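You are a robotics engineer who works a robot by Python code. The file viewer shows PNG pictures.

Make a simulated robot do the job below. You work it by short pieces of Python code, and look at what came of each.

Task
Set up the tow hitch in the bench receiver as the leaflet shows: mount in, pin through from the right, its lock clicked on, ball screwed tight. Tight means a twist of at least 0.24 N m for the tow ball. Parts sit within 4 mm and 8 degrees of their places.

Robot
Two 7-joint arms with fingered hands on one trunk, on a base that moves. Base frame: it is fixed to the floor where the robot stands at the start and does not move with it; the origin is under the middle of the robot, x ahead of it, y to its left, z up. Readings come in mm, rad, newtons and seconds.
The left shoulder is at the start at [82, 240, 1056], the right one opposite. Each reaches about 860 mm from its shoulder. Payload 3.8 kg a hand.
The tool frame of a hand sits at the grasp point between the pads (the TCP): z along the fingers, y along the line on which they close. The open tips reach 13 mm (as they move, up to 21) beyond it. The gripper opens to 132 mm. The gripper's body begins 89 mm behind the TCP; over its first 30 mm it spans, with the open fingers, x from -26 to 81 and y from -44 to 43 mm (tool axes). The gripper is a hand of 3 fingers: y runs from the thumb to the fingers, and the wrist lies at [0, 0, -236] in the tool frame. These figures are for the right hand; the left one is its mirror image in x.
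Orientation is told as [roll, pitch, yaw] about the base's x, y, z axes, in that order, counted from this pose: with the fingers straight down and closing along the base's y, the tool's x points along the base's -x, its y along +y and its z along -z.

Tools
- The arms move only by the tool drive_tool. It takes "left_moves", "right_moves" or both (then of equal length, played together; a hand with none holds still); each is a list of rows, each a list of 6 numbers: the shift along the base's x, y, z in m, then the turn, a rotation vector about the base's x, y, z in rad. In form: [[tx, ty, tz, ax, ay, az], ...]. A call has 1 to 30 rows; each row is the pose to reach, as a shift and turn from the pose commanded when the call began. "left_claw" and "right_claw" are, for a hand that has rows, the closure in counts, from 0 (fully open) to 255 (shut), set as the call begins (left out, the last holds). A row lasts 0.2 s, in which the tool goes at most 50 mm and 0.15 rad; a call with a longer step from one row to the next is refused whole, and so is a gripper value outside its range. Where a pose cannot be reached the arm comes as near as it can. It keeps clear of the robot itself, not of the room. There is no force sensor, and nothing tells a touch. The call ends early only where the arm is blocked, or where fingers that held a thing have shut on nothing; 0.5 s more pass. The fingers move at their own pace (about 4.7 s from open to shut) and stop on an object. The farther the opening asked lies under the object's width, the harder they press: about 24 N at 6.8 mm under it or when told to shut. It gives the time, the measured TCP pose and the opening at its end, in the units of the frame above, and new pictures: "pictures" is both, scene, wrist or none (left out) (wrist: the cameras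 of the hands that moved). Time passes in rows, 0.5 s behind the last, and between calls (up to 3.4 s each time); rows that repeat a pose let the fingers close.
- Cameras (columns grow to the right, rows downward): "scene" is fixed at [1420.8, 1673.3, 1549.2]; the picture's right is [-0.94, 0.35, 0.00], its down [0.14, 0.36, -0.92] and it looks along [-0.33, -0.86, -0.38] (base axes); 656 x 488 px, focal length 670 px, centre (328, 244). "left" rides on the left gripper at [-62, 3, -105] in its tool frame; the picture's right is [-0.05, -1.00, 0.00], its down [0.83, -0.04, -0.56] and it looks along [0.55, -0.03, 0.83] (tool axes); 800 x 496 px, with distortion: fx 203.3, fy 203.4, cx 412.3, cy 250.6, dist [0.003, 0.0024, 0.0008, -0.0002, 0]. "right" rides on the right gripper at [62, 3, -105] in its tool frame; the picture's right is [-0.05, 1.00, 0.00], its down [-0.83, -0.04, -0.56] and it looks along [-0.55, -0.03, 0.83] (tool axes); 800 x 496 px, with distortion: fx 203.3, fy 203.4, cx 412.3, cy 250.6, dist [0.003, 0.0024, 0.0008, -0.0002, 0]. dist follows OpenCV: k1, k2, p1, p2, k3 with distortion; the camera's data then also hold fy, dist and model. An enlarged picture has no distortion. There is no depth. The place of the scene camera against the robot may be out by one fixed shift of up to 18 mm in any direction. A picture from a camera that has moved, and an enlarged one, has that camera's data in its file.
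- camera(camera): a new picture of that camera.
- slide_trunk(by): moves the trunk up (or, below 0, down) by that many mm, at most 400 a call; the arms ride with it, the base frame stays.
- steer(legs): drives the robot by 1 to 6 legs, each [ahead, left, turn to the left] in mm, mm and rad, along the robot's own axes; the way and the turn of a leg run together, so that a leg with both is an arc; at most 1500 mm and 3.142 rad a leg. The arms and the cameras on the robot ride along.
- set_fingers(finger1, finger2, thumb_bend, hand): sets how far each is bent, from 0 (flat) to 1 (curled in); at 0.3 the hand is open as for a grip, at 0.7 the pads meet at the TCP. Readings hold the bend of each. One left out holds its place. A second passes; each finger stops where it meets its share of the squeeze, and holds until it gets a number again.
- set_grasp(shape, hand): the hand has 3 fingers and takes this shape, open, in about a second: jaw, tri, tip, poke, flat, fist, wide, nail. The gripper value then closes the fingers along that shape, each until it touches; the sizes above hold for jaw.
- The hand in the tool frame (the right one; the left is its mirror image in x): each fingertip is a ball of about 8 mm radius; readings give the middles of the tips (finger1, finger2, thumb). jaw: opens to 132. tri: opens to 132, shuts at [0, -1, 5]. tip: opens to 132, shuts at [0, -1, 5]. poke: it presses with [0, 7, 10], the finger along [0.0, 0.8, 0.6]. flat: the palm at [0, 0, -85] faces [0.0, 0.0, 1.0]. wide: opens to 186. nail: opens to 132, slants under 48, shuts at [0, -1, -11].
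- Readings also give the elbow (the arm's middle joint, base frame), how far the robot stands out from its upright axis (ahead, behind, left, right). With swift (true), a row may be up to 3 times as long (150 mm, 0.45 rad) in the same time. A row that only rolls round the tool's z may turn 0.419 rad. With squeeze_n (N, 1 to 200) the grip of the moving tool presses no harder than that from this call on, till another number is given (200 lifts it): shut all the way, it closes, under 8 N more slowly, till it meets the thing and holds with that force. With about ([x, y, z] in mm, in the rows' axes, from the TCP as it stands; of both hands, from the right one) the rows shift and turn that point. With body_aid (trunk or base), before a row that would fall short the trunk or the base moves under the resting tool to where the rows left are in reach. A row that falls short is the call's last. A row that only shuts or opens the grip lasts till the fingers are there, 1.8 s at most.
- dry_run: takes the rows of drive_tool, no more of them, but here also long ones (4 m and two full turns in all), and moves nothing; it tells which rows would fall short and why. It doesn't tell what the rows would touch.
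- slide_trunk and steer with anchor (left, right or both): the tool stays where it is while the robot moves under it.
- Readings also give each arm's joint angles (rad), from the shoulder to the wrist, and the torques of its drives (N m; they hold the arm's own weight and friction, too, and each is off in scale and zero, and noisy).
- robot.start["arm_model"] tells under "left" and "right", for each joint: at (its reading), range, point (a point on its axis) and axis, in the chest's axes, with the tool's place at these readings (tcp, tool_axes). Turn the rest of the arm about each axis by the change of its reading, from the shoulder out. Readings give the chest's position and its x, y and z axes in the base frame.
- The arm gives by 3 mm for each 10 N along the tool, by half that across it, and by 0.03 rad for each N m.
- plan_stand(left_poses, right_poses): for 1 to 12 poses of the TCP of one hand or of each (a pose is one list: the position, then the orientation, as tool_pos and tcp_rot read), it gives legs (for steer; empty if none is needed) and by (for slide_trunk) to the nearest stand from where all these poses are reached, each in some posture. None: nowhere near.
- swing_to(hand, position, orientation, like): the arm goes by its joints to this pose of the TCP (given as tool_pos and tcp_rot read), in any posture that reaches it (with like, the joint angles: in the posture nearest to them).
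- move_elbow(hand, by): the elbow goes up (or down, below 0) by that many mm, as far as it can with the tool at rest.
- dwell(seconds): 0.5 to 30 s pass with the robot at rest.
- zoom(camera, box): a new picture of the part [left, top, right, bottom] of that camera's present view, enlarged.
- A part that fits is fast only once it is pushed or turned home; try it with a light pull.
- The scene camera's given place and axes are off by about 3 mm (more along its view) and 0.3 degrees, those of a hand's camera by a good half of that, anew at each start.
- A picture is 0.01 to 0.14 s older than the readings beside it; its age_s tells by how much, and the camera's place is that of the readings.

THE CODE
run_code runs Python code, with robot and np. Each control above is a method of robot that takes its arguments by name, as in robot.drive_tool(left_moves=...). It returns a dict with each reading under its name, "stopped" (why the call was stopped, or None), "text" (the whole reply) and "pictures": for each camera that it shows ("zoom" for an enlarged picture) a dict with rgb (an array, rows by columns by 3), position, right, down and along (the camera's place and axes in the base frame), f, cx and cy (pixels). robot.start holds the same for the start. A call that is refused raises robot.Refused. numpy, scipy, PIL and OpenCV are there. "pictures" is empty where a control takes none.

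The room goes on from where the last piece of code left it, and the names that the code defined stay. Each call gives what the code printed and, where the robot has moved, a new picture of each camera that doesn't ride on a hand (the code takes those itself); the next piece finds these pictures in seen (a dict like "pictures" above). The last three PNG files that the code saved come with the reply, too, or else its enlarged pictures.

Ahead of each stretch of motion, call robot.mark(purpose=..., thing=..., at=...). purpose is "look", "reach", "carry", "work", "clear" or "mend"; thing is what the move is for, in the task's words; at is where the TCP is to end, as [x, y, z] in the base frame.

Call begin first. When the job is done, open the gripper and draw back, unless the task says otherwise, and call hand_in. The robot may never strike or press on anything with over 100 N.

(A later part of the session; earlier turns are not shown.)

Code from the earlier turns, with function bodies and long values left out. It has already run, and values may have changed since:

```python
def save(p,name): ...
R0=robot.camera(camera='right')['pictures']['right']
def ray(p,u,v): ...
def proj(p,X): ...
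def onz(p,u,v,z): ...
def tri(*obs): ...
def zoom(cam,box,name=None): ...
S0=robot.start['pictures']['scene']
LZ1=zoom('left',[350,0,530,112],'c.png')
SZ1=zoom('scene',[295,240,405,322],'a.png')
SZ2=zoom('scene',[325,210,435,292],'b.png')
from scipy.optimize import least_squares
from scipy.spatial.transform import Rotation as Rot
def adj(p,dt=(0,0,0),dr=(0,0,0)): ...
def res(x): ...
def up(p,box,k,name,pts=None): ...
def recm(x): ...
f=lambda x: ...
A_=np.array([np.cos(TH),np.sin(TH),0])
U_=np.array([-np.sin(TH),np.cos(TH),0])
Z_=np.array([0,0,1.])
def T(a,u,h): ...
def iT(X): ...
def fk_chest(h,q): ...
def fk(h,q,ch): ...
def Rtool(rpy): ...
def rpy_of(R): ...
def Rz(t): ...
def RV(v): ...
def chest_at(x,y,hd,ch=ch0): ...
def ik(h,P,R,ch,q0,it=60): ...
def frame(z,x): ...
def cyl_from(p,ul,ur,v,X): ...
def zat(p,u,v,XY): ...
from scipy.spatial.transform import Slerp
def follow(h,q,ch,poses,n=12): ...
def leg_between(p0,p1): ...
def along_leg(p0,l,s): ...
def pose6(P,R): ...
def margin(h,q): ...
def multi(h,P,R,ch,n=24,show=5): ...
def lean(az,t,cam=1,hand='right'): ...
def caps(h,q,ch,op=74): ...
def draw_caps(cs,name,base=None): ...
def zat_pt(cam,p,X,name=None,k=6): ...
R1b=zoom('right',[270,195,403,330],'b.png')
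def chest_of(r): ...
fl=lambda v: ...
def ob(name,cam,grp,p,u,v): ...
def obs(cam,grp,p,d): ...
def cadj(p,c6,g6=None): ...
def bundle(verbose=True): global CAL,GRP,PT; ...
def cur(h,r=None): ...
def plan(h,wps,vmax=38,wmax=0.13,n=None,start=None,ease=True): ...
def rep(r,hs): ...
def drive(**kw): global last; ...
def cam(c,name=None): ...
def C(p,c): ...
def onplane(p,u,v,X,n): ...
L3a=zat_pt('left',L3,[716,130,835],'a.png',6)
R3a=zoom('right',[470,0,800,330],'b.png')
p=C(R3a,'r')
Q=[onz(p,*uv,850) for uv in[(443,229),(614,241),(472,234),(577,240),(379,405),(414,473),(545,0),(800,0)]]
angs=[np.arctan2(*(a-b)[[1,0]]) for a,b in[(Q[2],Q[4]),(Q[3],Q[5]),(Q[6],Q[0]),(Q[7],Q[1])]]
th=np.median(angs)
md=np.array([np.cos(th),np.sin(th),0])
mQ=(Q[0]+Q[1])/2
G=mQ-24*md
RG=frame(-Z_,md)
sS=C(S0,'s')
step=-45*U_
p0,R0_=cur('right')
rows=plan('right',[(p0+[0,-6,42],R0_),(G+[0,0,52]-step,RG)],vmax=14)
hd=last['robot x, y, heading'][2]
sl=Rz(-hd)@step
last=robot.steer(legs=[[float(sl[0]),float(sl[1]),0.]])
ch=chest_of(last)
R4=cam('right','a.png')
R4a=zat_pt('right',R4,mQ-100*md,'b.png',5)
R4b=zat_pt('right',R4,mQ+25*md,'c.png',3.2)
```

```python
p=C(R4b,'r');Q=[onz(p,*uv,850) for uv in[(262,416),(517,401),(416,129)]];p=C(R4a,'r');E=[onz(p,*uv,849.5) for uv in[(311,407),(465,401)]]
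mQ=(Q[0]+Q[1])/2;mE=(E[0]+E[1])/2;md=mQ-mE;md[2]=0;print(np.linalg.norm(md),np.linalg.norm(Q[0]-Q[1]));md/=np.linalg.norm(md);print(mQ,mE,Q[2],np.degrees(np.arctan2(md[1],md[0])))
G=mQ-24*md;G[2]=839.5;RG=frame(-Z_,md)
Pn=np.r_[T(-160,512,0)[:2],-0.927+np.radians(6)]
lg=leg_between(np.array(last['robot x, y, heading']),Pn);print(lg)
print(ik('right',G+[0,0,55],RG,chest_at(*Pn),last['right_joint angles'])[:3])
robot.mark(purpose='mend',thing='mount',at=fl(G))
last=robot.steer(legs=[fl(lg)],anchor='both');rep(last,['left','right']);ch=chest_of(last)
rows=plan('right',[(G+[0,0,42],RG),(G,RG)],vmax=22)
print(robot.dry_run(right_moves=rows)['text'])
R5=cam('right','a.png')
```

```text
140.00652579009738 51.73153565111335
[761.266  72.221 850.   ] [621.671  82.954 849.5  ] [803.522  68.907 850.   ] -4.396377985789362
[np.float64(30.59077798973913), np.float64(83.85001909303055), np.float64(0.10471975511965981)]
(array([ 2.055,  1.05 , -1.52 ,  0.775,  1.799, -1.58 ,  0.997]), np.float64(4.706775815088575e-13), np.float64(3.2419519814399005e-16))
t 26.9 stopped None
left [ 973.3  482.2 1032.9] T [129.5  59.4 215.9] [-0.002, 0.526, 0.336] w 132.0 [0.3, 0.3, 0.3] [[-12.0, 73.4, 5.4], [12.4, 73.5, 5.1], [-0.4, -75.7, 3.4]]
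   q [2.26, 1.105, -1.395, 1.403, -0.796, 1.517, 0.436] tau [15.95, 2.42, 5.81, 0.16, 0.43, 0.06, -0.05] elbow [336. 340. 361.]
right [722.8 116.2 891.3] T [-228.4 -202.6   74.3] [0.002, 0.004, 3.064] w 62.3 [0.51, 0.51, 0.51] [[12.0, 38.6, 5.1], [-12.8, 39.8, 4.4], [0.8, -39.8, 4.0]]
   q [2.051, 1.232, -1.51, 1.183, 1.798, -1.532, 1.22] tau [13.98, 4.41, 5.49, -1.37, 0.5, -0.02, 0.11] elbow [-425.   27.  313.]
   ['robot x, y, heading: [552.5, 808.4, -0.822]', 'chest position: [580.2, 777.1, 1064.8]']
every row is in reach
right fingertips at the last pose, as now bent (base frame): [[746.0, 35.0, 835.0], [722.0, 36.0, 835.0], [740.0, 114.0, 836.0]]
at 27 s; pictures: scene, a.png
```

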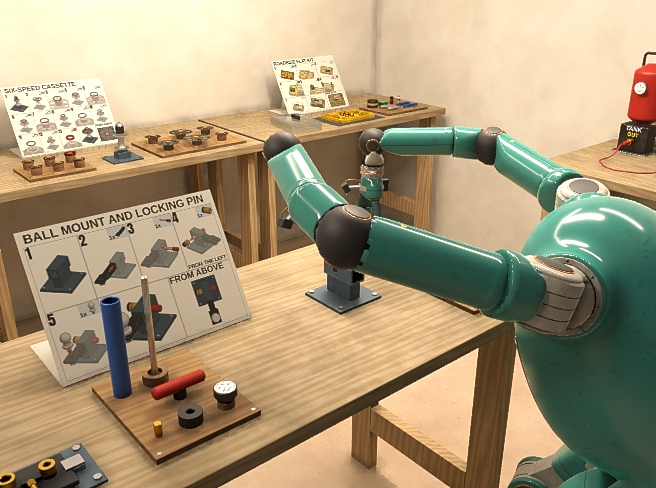

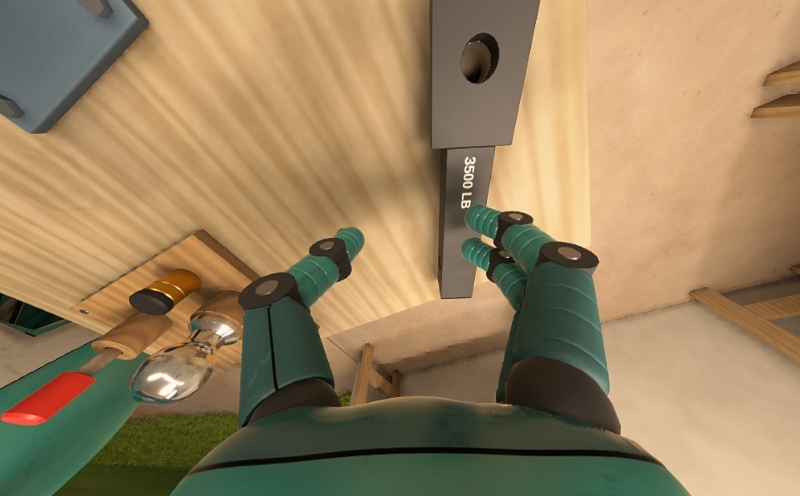

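```python
CMD={}
def go(h,wps,claw=None,hold=0,pre=0,squeeze=None,**kw):
    rows=[[0.]*6]*pre+plan(h,wps,start=CMD[h],**kw);rows+=[rows[-1]]*hold
    a={h+'_moves':rows}
    if claw is not None: a[h+'_claw']=int(claw)
    if squeeze is not None: a['squeeze_n']=squeeze
    r=drive(**a)
    CMD[h]=(np.array(wps[-1][0],float),wps[-1][1]) if not r['stopped'] else cur(h)
    err(h);return r
def err(h):
    p,R=cur(h);d=p-CMD[h][0];w=Rot.from_matrix(R@CMD[h][1].T).as_rotvec();M=np.stack([A_,U_,Z_])
    print('   measured-commanded (a,u,h):',(M@d).round(1),'mrad',(M@w*1000).round(1))
CMD['right']=(np.array([723.1,116.6,891.6]),Rtool([.003,.004,3.061]));CMD['left']=cur('left')
robot.mark(purpose='reach',thing='mount',at=fl(G))
go('right',[(G+[0,0,40],RG),(G,RG)],claw=155,vmax=24)
R6=cam('right','a.png');R6a=zoom('right',[290,110,550,290],'b.png')
```

```text
t 28.6 stopped None
right [736.9  73.9 840.3] T [-229.1 -247.2   23.3] [-0.001, 0.004, 3.064] w 52.3 [0.54, 0.55, 0.54] [[11.6, 34.6, 4.9], [-11.9, 34.3, 4.1], [0.4, -34.5, 4.0]]
   q [1.95, 1.063, -1.487, 0.845, 1.773, -1.489, 1.031] tau [15.45, 6.52, 4.26, -1.27, 0.43, 0.13, 0.11] elbow [-377.    8.  275.]
   ["right joints allow a turn about the tool's z of: [1.92, -4.014]", 'robot x, y, heading: [552.7, 808.5, -0.822]', 'chest position: [580.5, 777.4, 1064.8]']
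   measured-commanded (a,u,h): [-0.5 -0.   0.8] mrad [-0.7 -4.1 -0.9]
at 29 s; pictures: scene, a.png, b.png
```

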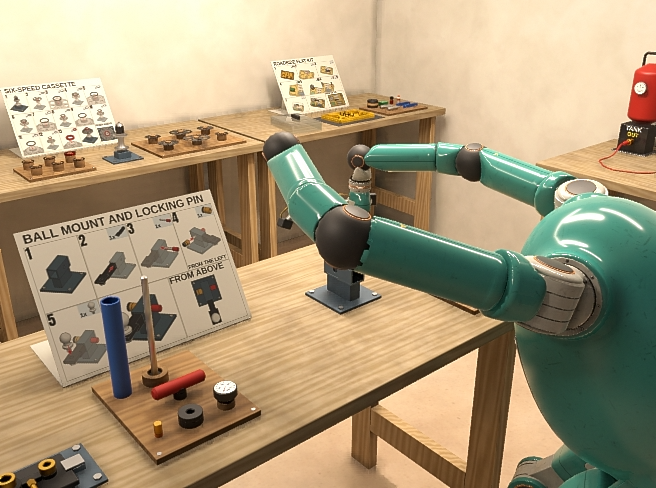

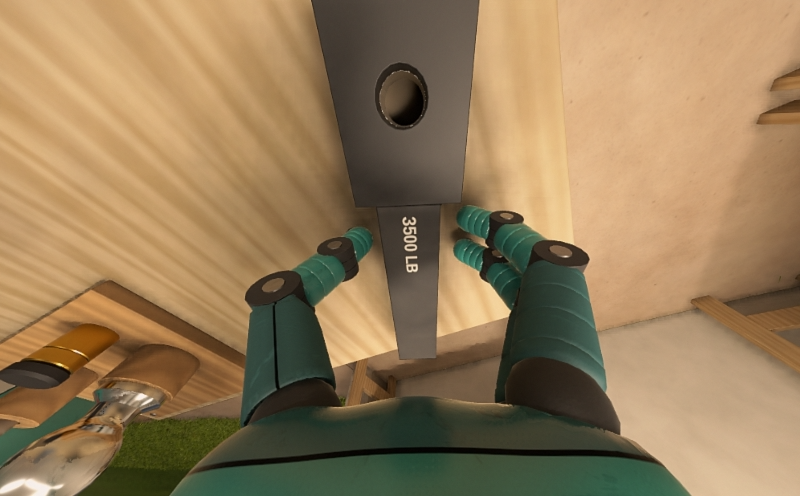

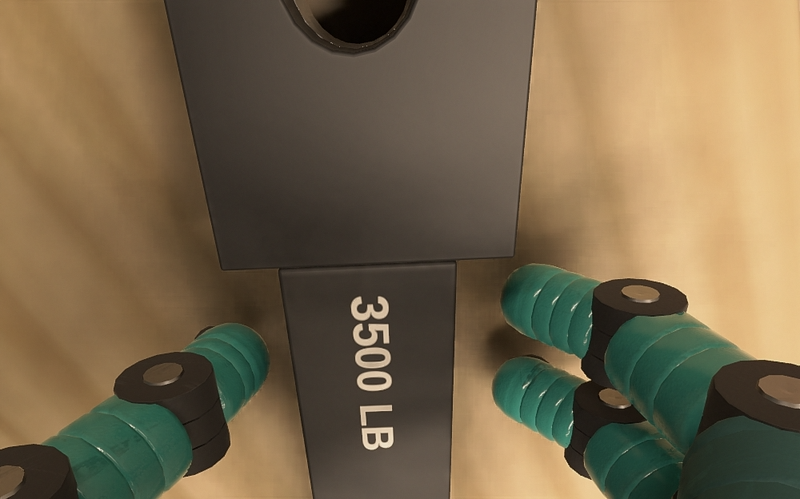

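```python
st6=last
drive(right_moves=[[0.]*6],right_claw=255)
R7=cam('right','a.png');R7a=zoom('right',[290,110,550,290],'b.png');st7=last
```

```text
t 30.4 stopped None
right [736.9  73.7 837.8] T [-229.2 -247.4   20.8] [-0.001, 0.004, 3.064] w 28.1 [0.63, 0.63, 0.61] [[12.1, 19.6, 5.2], [-11.5, 19.9, 4.9], [0.4, -23.5, 2.8]]
   q [1.95, 1.063, -1.487, 0.848, 1.773, -1.487, 1.033] tau [15.84, 6.9, 4.27, -1.51, 0.31, 0.26, 0.05] elbow [-377.    8.  275.]
   ["right joints allow a turn about the tool's z of: [1.92, -4.014]", 'robot x, y, heading: [552.7, 808.5, -0.822]', 'chest position: [580.6, 777.4, 1064.8]']
at 30 s; pictures: scene, a.png, b.png
```

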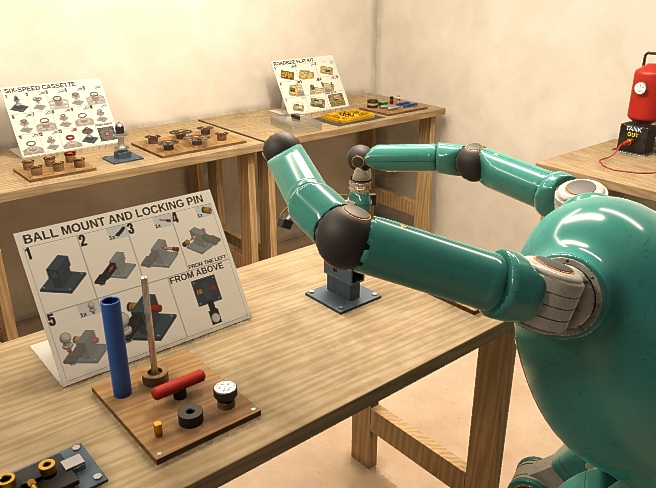

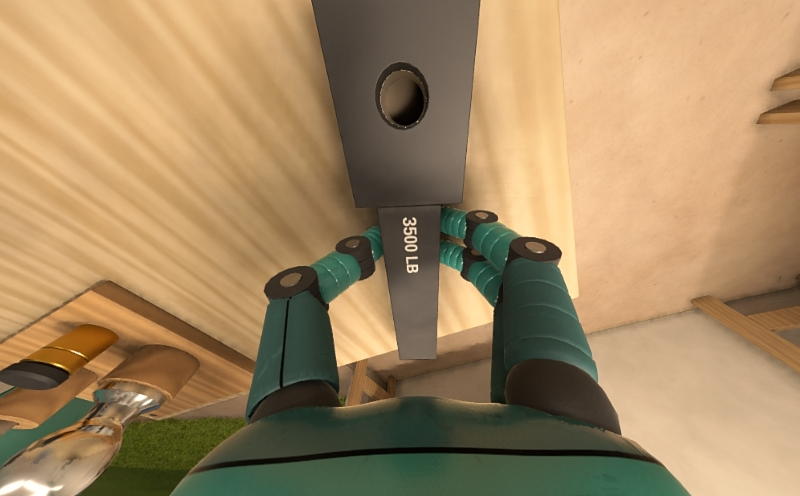

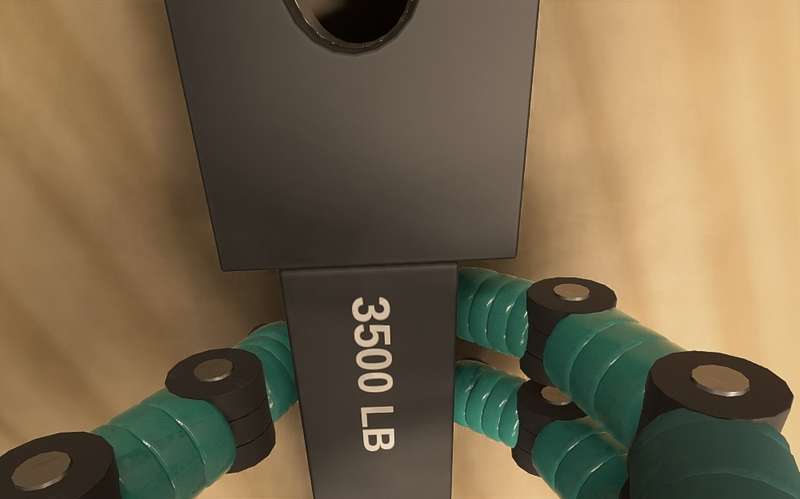

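```python
RA=2.2;RH=76.4
robot.mark(purpose='carry',thing='mount',at=fl(T(RA,26,81)))
go('right',[(G+[0,0,45]+8*U_,RG)],vmax=18)
R8=cam('right','a.png');st8=last
L8=cam('left');L8a=zat_pt('left',L8,cur('right')[0],'b.png',5)
```

```text
t 32.6 stopped None
right [733.   80.3 883.9] T [-230.7 -239.9   66.9] [-0.003, 0.001, 3.065] w 27.3 [0.63, 0.63, 0.61] [[12.1, 19.6, 5.2], [-11.7, 20.1, 6.0], [0.2, -22.2, 3.5]]
   q [2.037, 1.11, -1.506, 0.906, 1.792, -1.559, 1.063] tau [21.73, 8.04, 7.38, -2.08, 0.45, -0.2, 0.14] elbow [-389.   15.  305.]
   ["right joints allow a turn about the tool's z of: [1.92, -4.014]", 'robot x, y, heading: [552.7, 808.5, -0.822]', 'chest position: [580.4, 777.6, 1063.0]']
   measured-commanded (a,u,h): [-2.  -0.7 -0.6] mrad [ 2.3 -2.1  0.1]
at 33 s; pictures: scene, a.png, b.png
```

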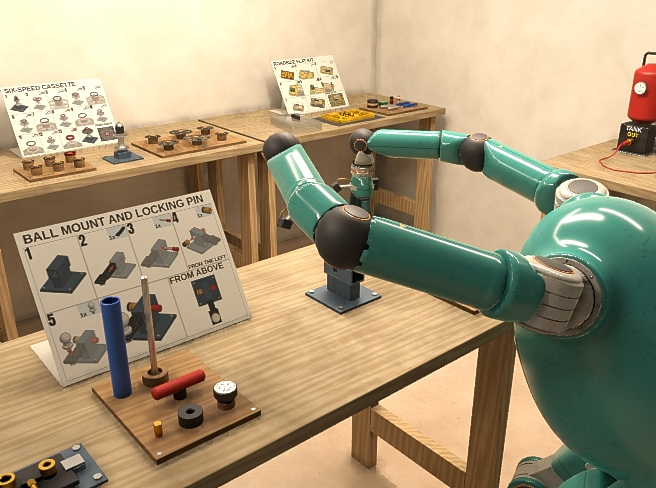

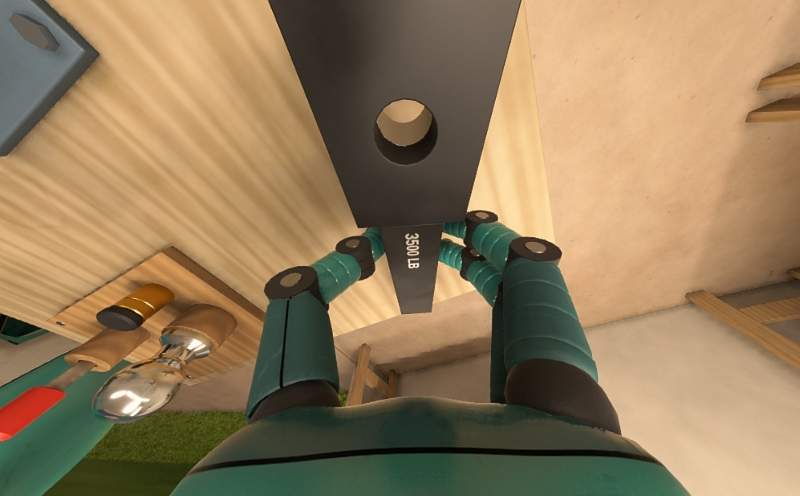

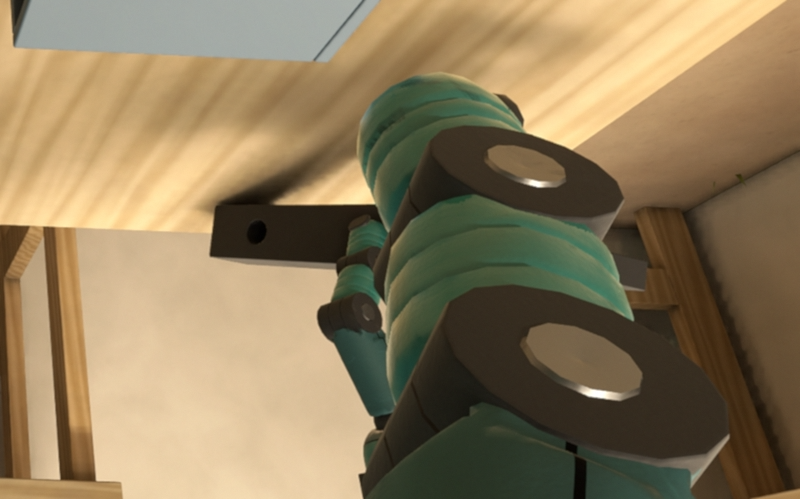

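```python
mn=np.cross(Z_,md)
p=C(R3a,'r');X=onplane(p,414,222,mQ+25.8*mn,mn);print('plate bottom',X[2]-850,(X-mQ)@md)
X=onplane(p,411,219,mQ+15.9*mn,mn);print('shank bottom corner',X[2]-850,(X-mQ)@md)
m0E=(PT['m_end_a']+PT['m_end_b'])/2;m0Q=(PT['m_pl_c']+PT['m_pl_d'])/2;d0=np.array([1,.036,0]);n0=np.cross(Z_,d0);p=C(SZ2,'s')
for n,uv,off in[('plate bottom',(298,286),25.8),('shank rear bottom',(287,315),15.9),('nose',(564.5,207),14.2),('edge',(560.5,206),15.9),('edge bottom',(558,268),15.9),('hole l',(481.3,251),15.9),('hole r',(509.2,246),15.9)]:
    X=onplane(p,*uv,m0Q+off*n0,n0);print(n,round(X[2]-850,1),round((X-m0Q)@d0,1))
up(L3a,(600,70,800,250),4,'a.png');up(R1b,(400,310,600,470),4,'b.png');up(SZ1,(260,20,500,170),3.5,'c.png')
```

```text
plate bottom -13.791508425801226 0.1760348327088307
shank bottom corner -31.08933406692222 -0.42180119044957826
plate bottom -12.7 -0.6
shank rear bottom -30.8 -0.6
nose -2.5 -141.4
edge -0.8 -138.2
edge bottom -31.6 -138.7
hole l -16.3 -98.1
hole r -16.2 -112.5
at 33 s; pictures: a.png, b.png, c.png
```

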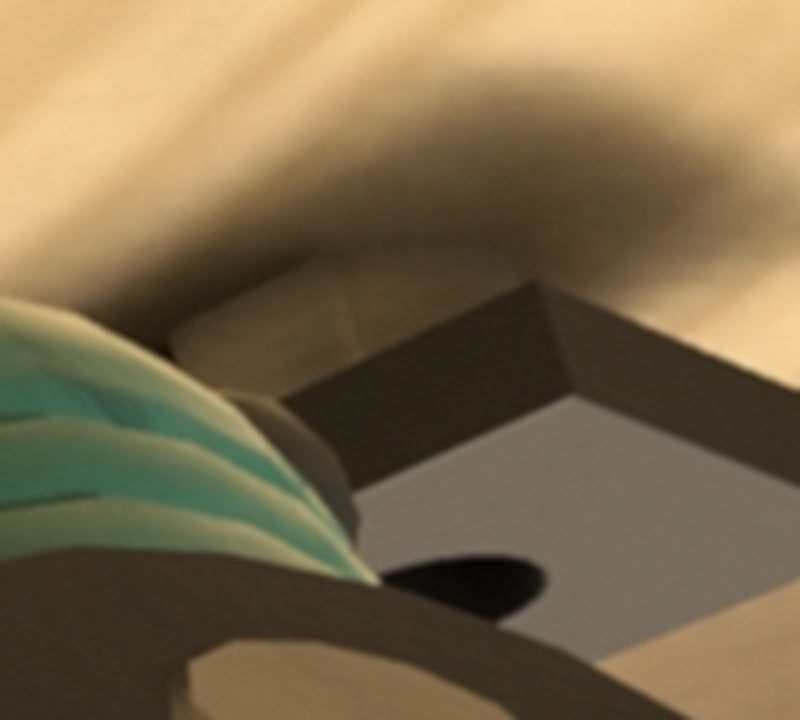

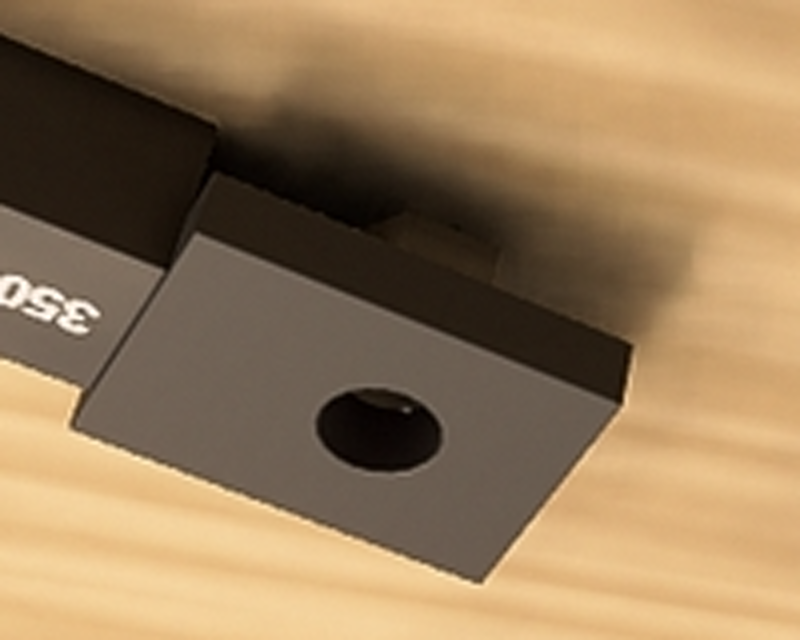

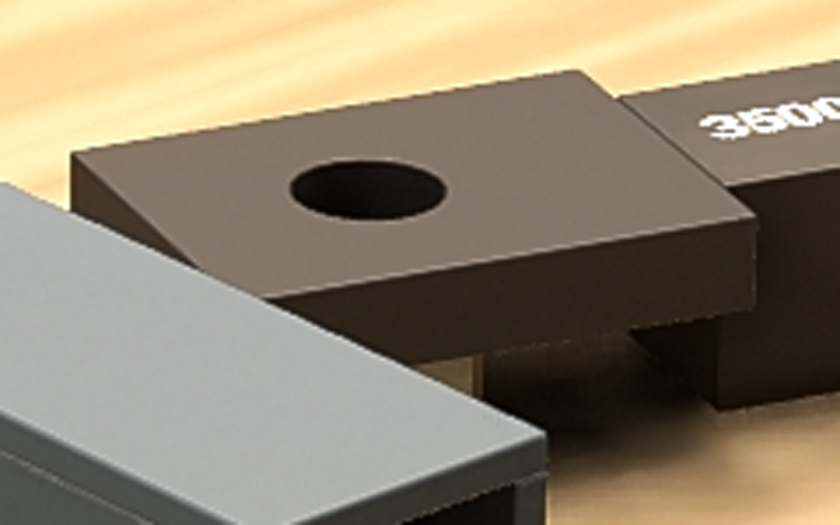

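```python
R8a=zoom('right',[320,205,510,323],'a.png');R8b=zoom('right',[320,75,510,193],'b.png')
```

```text
at 33 s; pictures: a.png, b.png
```

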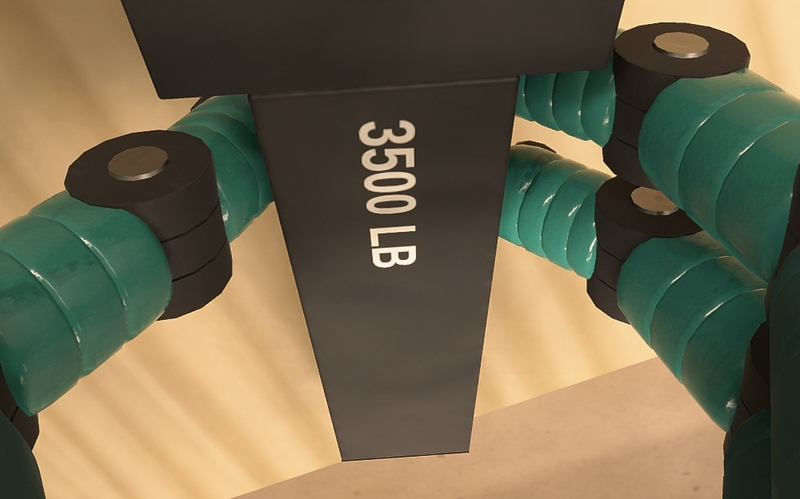

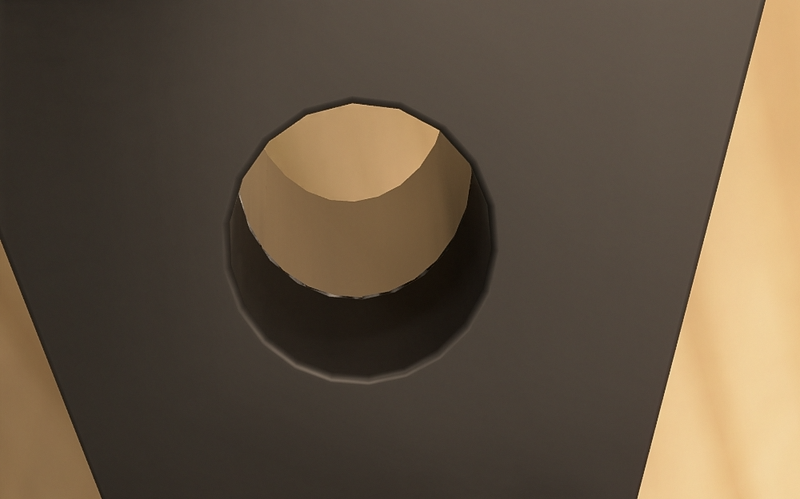

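```python
MP=dict(pl=(0,25.8,0),pr=(0,-25.8,0),el=(-139,15.9,0),er=(-139,-15.9,0),h=(41.9,0,0),fl=(71.8,25.8,0),fr=(71.8,-25.8,0))
def pnp(obs,P0,R0):
    f=lambda x:np.concatenate([proj(p,x[:3]+RV(x[3:])@R0@np.array(MP[m] if isinstance(m,str) else m))[0]-[u,v] for p,m,u,v in obs])
    s=least_squares(f,np.r_[P0,0,0,0],x_scale=[1,1,1,.01,.01,.01]);print('res',s.fun.round(1));return s.x[:3],RV(s.x[3:])@R0
a,b=C(R8a,'r'),C(R8b,'r')
Pm,Rm=pnp([(a,'pl',158,99),(a,'pr',612,71),(a,'el',342,461),(a,'er',469,453),(b,'h',361,243)],mQ+[0,0,45],frame(Z_,md))
pt,Rt=cur('right');print(Pm,np.degrees(Rot.from_matrix(Rm).as_euler('xyz')),'tips in mount',Rm.T@(pt+Rt@[0,0,4.5]-Pm),'nose bottom',Pm+Rm@[-139,0,-31.75],iT(Pm+Rm@[-139,0,-31.75]))
tipm=Rm.T@(pt+Rt@[0,0,4.5]-Pm)
zdown=850+tipm[2]+4.5;print(zdown)
assert 836<zdown<846
G2=G+8*U_+4*md;G2[2]=zdown
robot.mark(purpose='mend',thing='mount',at=fl(G2))
go('right',[(G2,RG)],vmax=16)
drive(right_moves=[[0.]*6],right_claw=175)
R9=cam('right','a.png');R9a=zoom('right',[290,110,550,290],'b.png');R9b=zoom('right',[340,300,500,400],'c.png')
```

```text
res [-2.3 -1.2  0.7 -1.2 -0.2  0.2  1.1  0.4  0.7  1.4]
[751.917  78.967 902.178] [  2.363 -22.251  -5.251] tips in mount [-26.169  -0.963 -13.876] nose bottom [635.89   90.944 820.182] [-318.743 -197.601    3.182]
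840.6242780032806
t 34.1 stopped None
right [736.6  82.6 845. ] T [-226.5 -238.9   28. ] [0.003, -0.005, 3.063] w 27.1 [0.63, 0.64, 0.61] [[12.4, 18.7, 4.0], [-11.8, 18.5, 3.8], [0.7, -24.2, 4.6]]
   q [1.965, 1.082, -1.496, 0.906, 1.772, -1.496, 1.072] tau [16.74, 6.82, 5.29, -1.57, 0.49, 0.66, 0.17] elbow [-383.   13.  283.]
   ["right joints allow a turn about the tool's z of: [1.92, -4.014]", 'robot x, y, heading: [552.7, 808.5, -0.822]', 'chest position: [579.5, 777.9, 1064.2]']
   measured-commanded (a,u,h): [-1.5  1.9  4.4] mrad [-0.7  5.8 -1.9]
t 36.0 stopped None
right [736.3  81.4 840.9] T [-227.2 -240.    23.9] [-0.004, -0.003, 3.064] w 41.8 [0.57, 0.57, 0.57] [[11.4, 29.3, 4.5], [-11.4, 29.8, 6.8], [-0.5, -29.8, 3.8]]
   q [1.958, 1.075, -1.494, 0.888, 1.775, -1.491, 1.063] tau [14.93, 5.76, 4.6, -1.61, 0.48, 0.0, 0.07] elbow [-382.   12.  278.]
   ["right joints allow a turn about the tool's z of: [1.92, -4.014]", 'robot x, y, heading: [552.7, 808.5, -0.822]', 'chest position: [579.6, 777.9, 1064.1]']
at 36 s; pictures: scene, a.png, b.png, c.png
```

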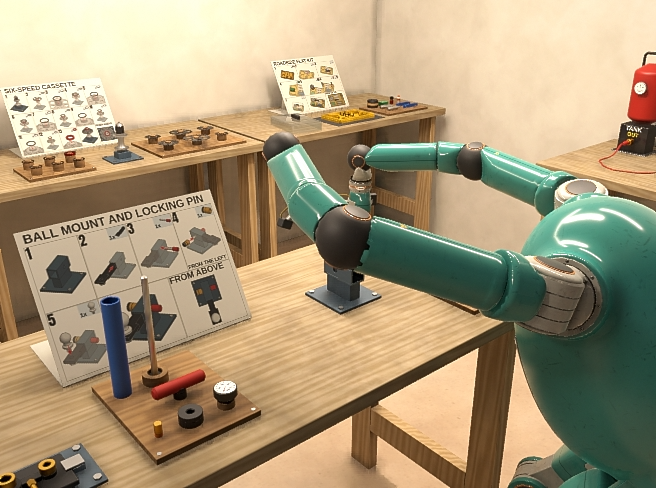

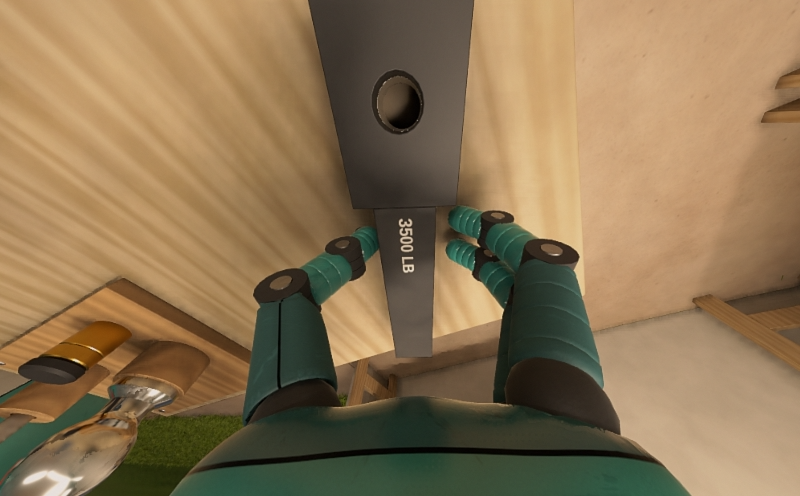

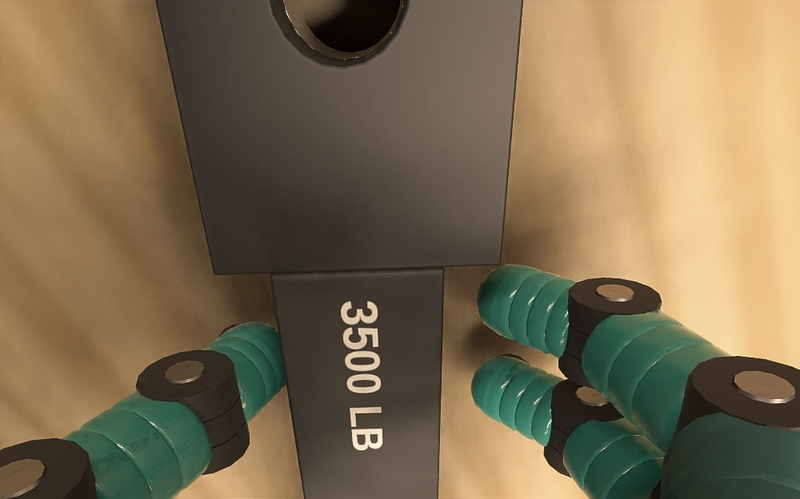

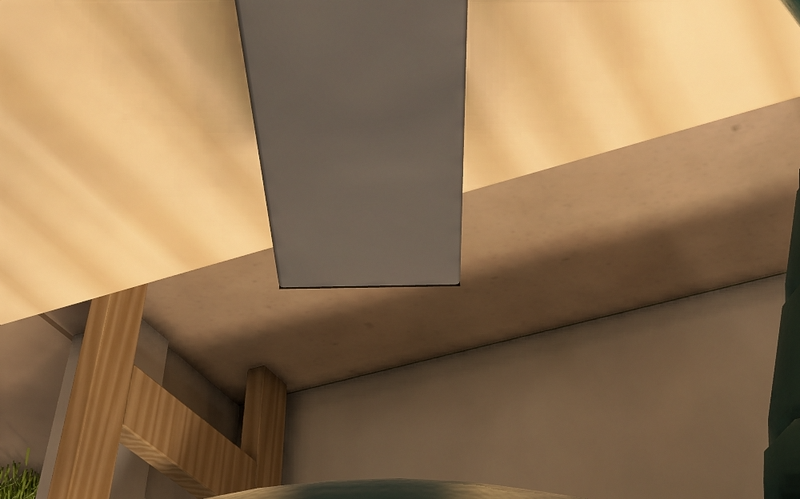

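```python
def tipdist(p,st,h,i,u,v):
    P,R=cur(h,st);X=P+R@np.array(st[h+'_fingertips'][i]);o,d=ray(p,u,v);e=(o-X)-d*((o-X)@d);return (R.T@e).round(1)
print([tipdist(C(R6a,'r'),st6,'right',*x) for x in[(2,269,362),(0,501,296),(1,492,386)]])
p=C(R9a,'r');Q=[onz(p,*uv,850) for uv in[(215,274),(501,263)]];p=C(R9b,'r');E=[onz(p,*uv,849.5) for uv in[(279,288),(460,284)]]
mQ=(Q[0]+Q[1])/2;mE=(E[0]+E[1])/2;md=mQ-mE;md[2]=0;print(np.linalg.norm(md),np.linalg.norm(Q[0]-Q[1]));md/=np.linalg.norm(md);mn=np.cross(Z_,md);print(mQ,np.degrees(np.arctan2(md[1],md[0])))
G=mQ-40.5*md+1.0*mn;G[2]=839.5;RG=frame(-Z_,md);print(G-CMD['right'][0])
robot.mark(purpose='mend',thing='mount',at=fl(G))
go('right',[(G,RG)],vmax=14,ease=False)
drive(right_moves=[[0.]*6],right_claw=255)
assert 25<last['right_gripper_width']<33
robot.mark(purpose='carry',thing='mount',at=fl(T(RA,26,81)))
go('right',[(G+[0,0,40]+6*U_,RG)],vmax=18)
R10=cam('right','a.png');st10=last
R10a=zoom('right',[300,20,520,200],'b.png');R10b=zoom('right',[340,290,500,390],'c.png')
```

```text
[array([-3.2,  9.4,  0.5]), array([-1.3, -8.2,  1.1]), array([-0.4, -8.4,  1.4])]
140.0302297854052 51.49855237486389
[761.746  80.64  850.   ] -5.157767361404566
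[-17.168   3.976  -1.124]
t 36.9 stopped None
right [720.6  85.1 838.7] T [-240.8 -231.3   21.7] [-0.003, 0.002, 3.051] w 41.8 [0.57, 0.57, 0.57] [[11.4, 29.3, 4.5], [-11.4, 29.8, 6.8], [-0.5, -29.8, 3.8]]
   q [1.943, 1.152, -1.487, 1.007, 1.77, -1.471, 1.114] tau [14.07, 6.53, 4.89, -1.22, 0.48, 0.01, 0.12] elbow [-406.   15.  283.]
   ["right joints allow a turn about the tool's z of: [1.92, -4.014]", 'robot x, y, heading: [552.7, 808.5, -0.822]', 'chest position: [579.7, 777.9, 1064.1]']
   measured-commanded (a,u,h): [-0.9  0.1 -0.8] mrad [ 1.9 -3.1 -0.6]
t 38.2 stopped None
right [721.6  85.8 839.2] T [-239.6 -230.9   22.2] [-0.004, 0.002, 3.051] w 26.9 [0.63, 0.63, 0.62] [[11.8, 20.0, 4.9], [-12.2, 19.7, 5.4], [-0.6, -22.2, 4.2]]
   q [1.941, 1.152, -1.487, 1.007, 1.77, -1.47, 1.114] tau [14.89, 7.05, 5.29, -1.72, 0.34, 0.17, 0.1] elbow [-406.   15.  283.]
   ["right joints allow a turn about the tool's z of: [1.92, -4.014]", 'robot x, y, heading: [552.7, 808.5, -0.822]', 'chest position: [579.6, 777.9, 1064.0]']
t 40.2 stopped None
right [718.2  92.1 880.3] T [-240.7 -223.9   63.3] [-0.004, 0.0, 3.051] w 26.5 [0.62, 0.62, 0.62] [[12.0, 20.3, 5.2], [-12.2, 20.9, 4.8], [-0.6, -22.2, 4.2]]
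   q [2.005, 1.182, -1.491, 1.042, 1.784, -1.534, 1.134] tau [21.94, 7.85, 8.65, -2.5, 0.53, 0.11, 0.07] elbow [-411.   21.  306.]
   ["right joints allow a turn about the tool's z of: [1.92, -4.014]", 'robot x, y, heading: [552.7, 808.5, -0.822]', 'chest position: [580.4, 777.5, 1066.5]']
   measured-commanded (a,u,h): [-0.8  1.5  0.8] mrad [ 3.6 -1.7 -0.6]
at 40 s; pictures: scene, a.png, b.png, c.png
```

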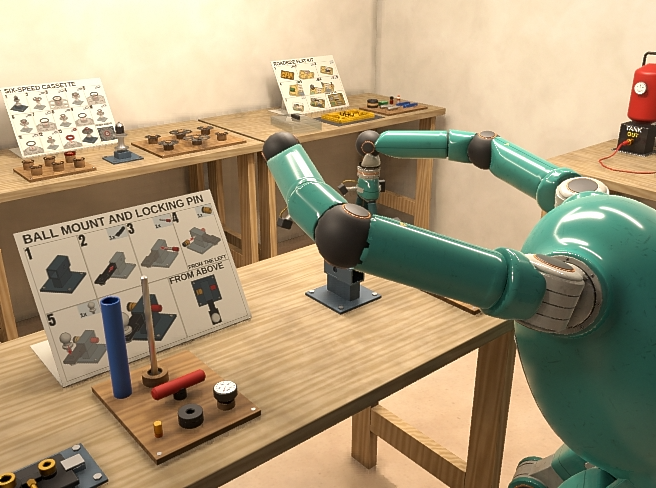

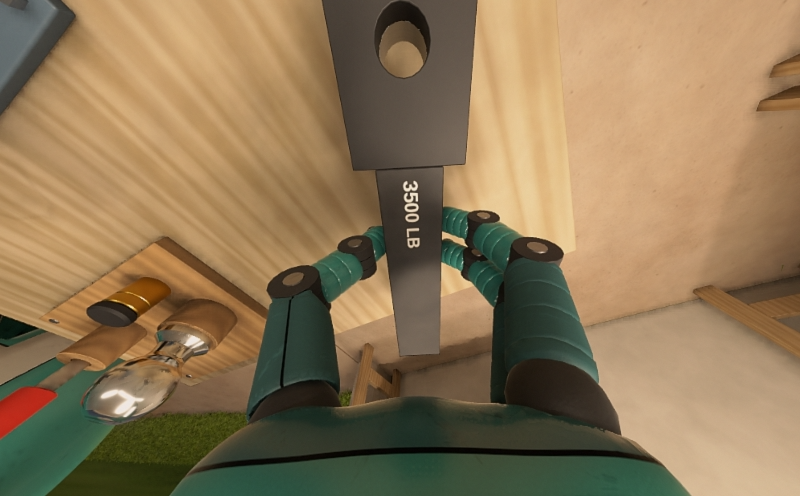

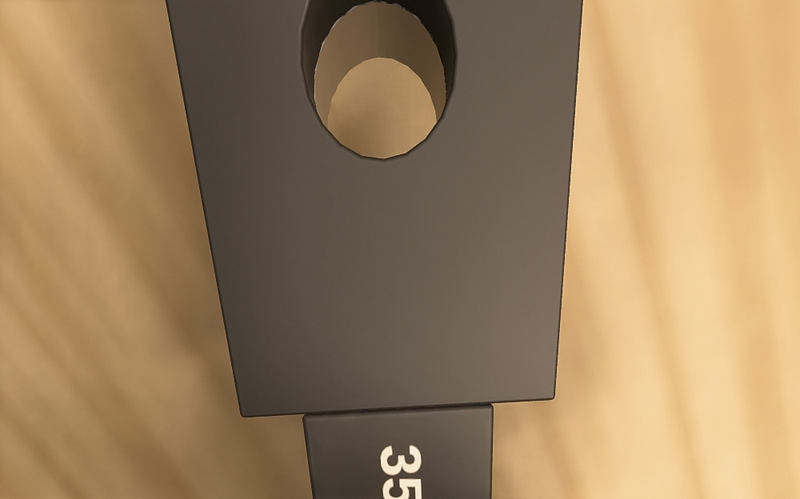

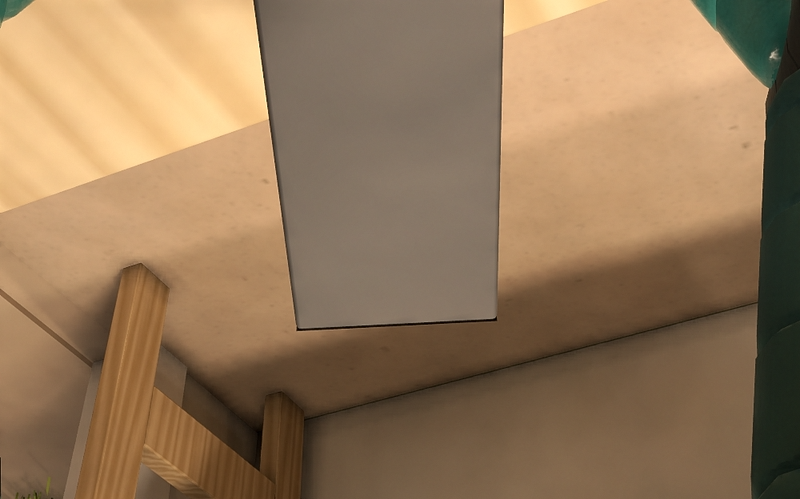

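```python
RI=frame(-Z_,U_)
sl=Slerp([0,1],Rot.from_matrix([RG,RI]))
wps=[(T(-215,-160,140),sl(.1).as_matrix()),(T(-90,40,158),sl(.72).as_matrix()),(T(-12,126,140),sl(.97).as_matrix()),(T(RA,128,83),RI)]
rows=plan('right',wps,start=CMD['right'],vmax=30,wmax=.11);print(len(rows));d=robot.dry_run(right_moves=rows)['text'];print(d)
assert d.startswith('every')
go('right',wps,vmax=30,wmax=.11)
R11=cam('right');st11=last
R11a=zoom('right',[300,0,520,200],'a.png');R11b=zoom('right',[340,290,500,390],'b.png')
L11=cam('left');L11a=zat_pt('left',L11,T(0,20,75),'c.png',4)
```

```text
23
every row is in reach
right fingertips at the last pose, as now bent (base frame): [[845.0, 523.0, 895.0], [853.0, 500.0, 895.0], [809.0, 497.0, 896.0]]
t 45.3 stopped None
right [829.3 505.9 899.5] T [  1.5 129.6  82.5] [0.0, 0.002, -1.229] w 24.5 [0.62, 0.62, 0.63] [[12.0, 20.3, 5.2], [-12.2, 20.9, 4.8], [-0.6, -22.2, 4.2]]
   q [2.171, 0.789, -1.337, 1.936, 1.778, -1.534, 0.459] tau [17.8, 6.56, 10.24, -2.28, 0.53, 0.06, 0.1] elbow [-279.   22.  323.]
   ["right joints allow a turn about the tool's z of: [2.618, -3.491]", 'robot x, y, heading: [552.7, 808.5, -0.822]', 'chest position: [580.4, 778.1, 1064.5]']
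   measured-commanded (a,u,h): [-0.7  1.6 -0.5] mrad [2.  0.  3.2]
at 45 s; pictures: scene, a.png, b.png, c.png
```

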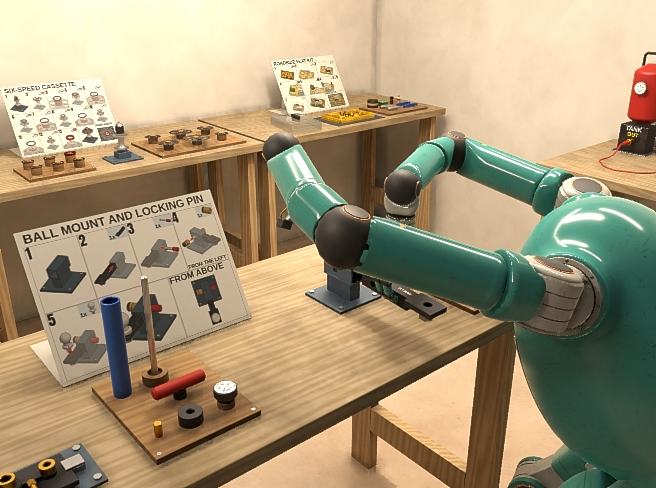

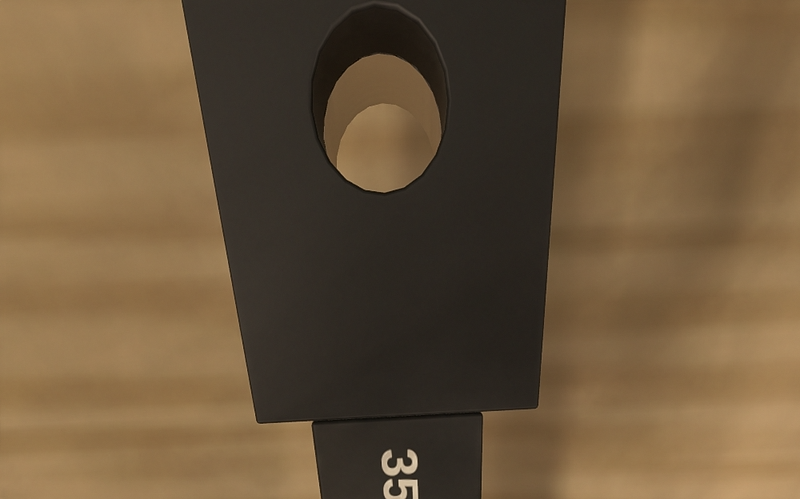

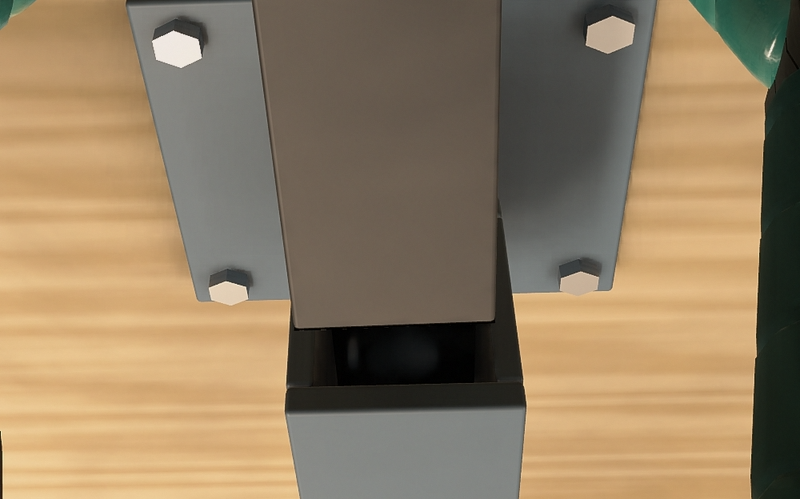

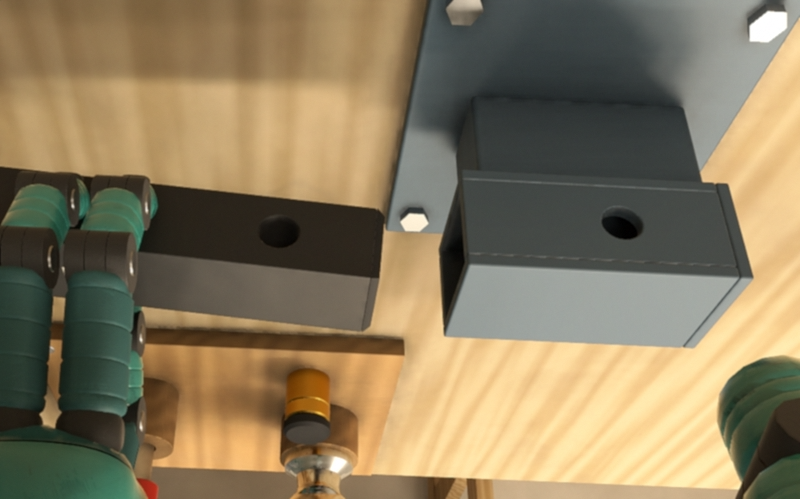

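```python
L11b=zat_pt('left',L11,T(0,190,85),'a.png',4)
S11=zat_pt('scene',sS,T(0,190,85),'b.png',6)
up(L11a,(240,170,480,350),4,'c.png')
```

```text
at 45 s; pictures: a.png, b.png, c.png
```

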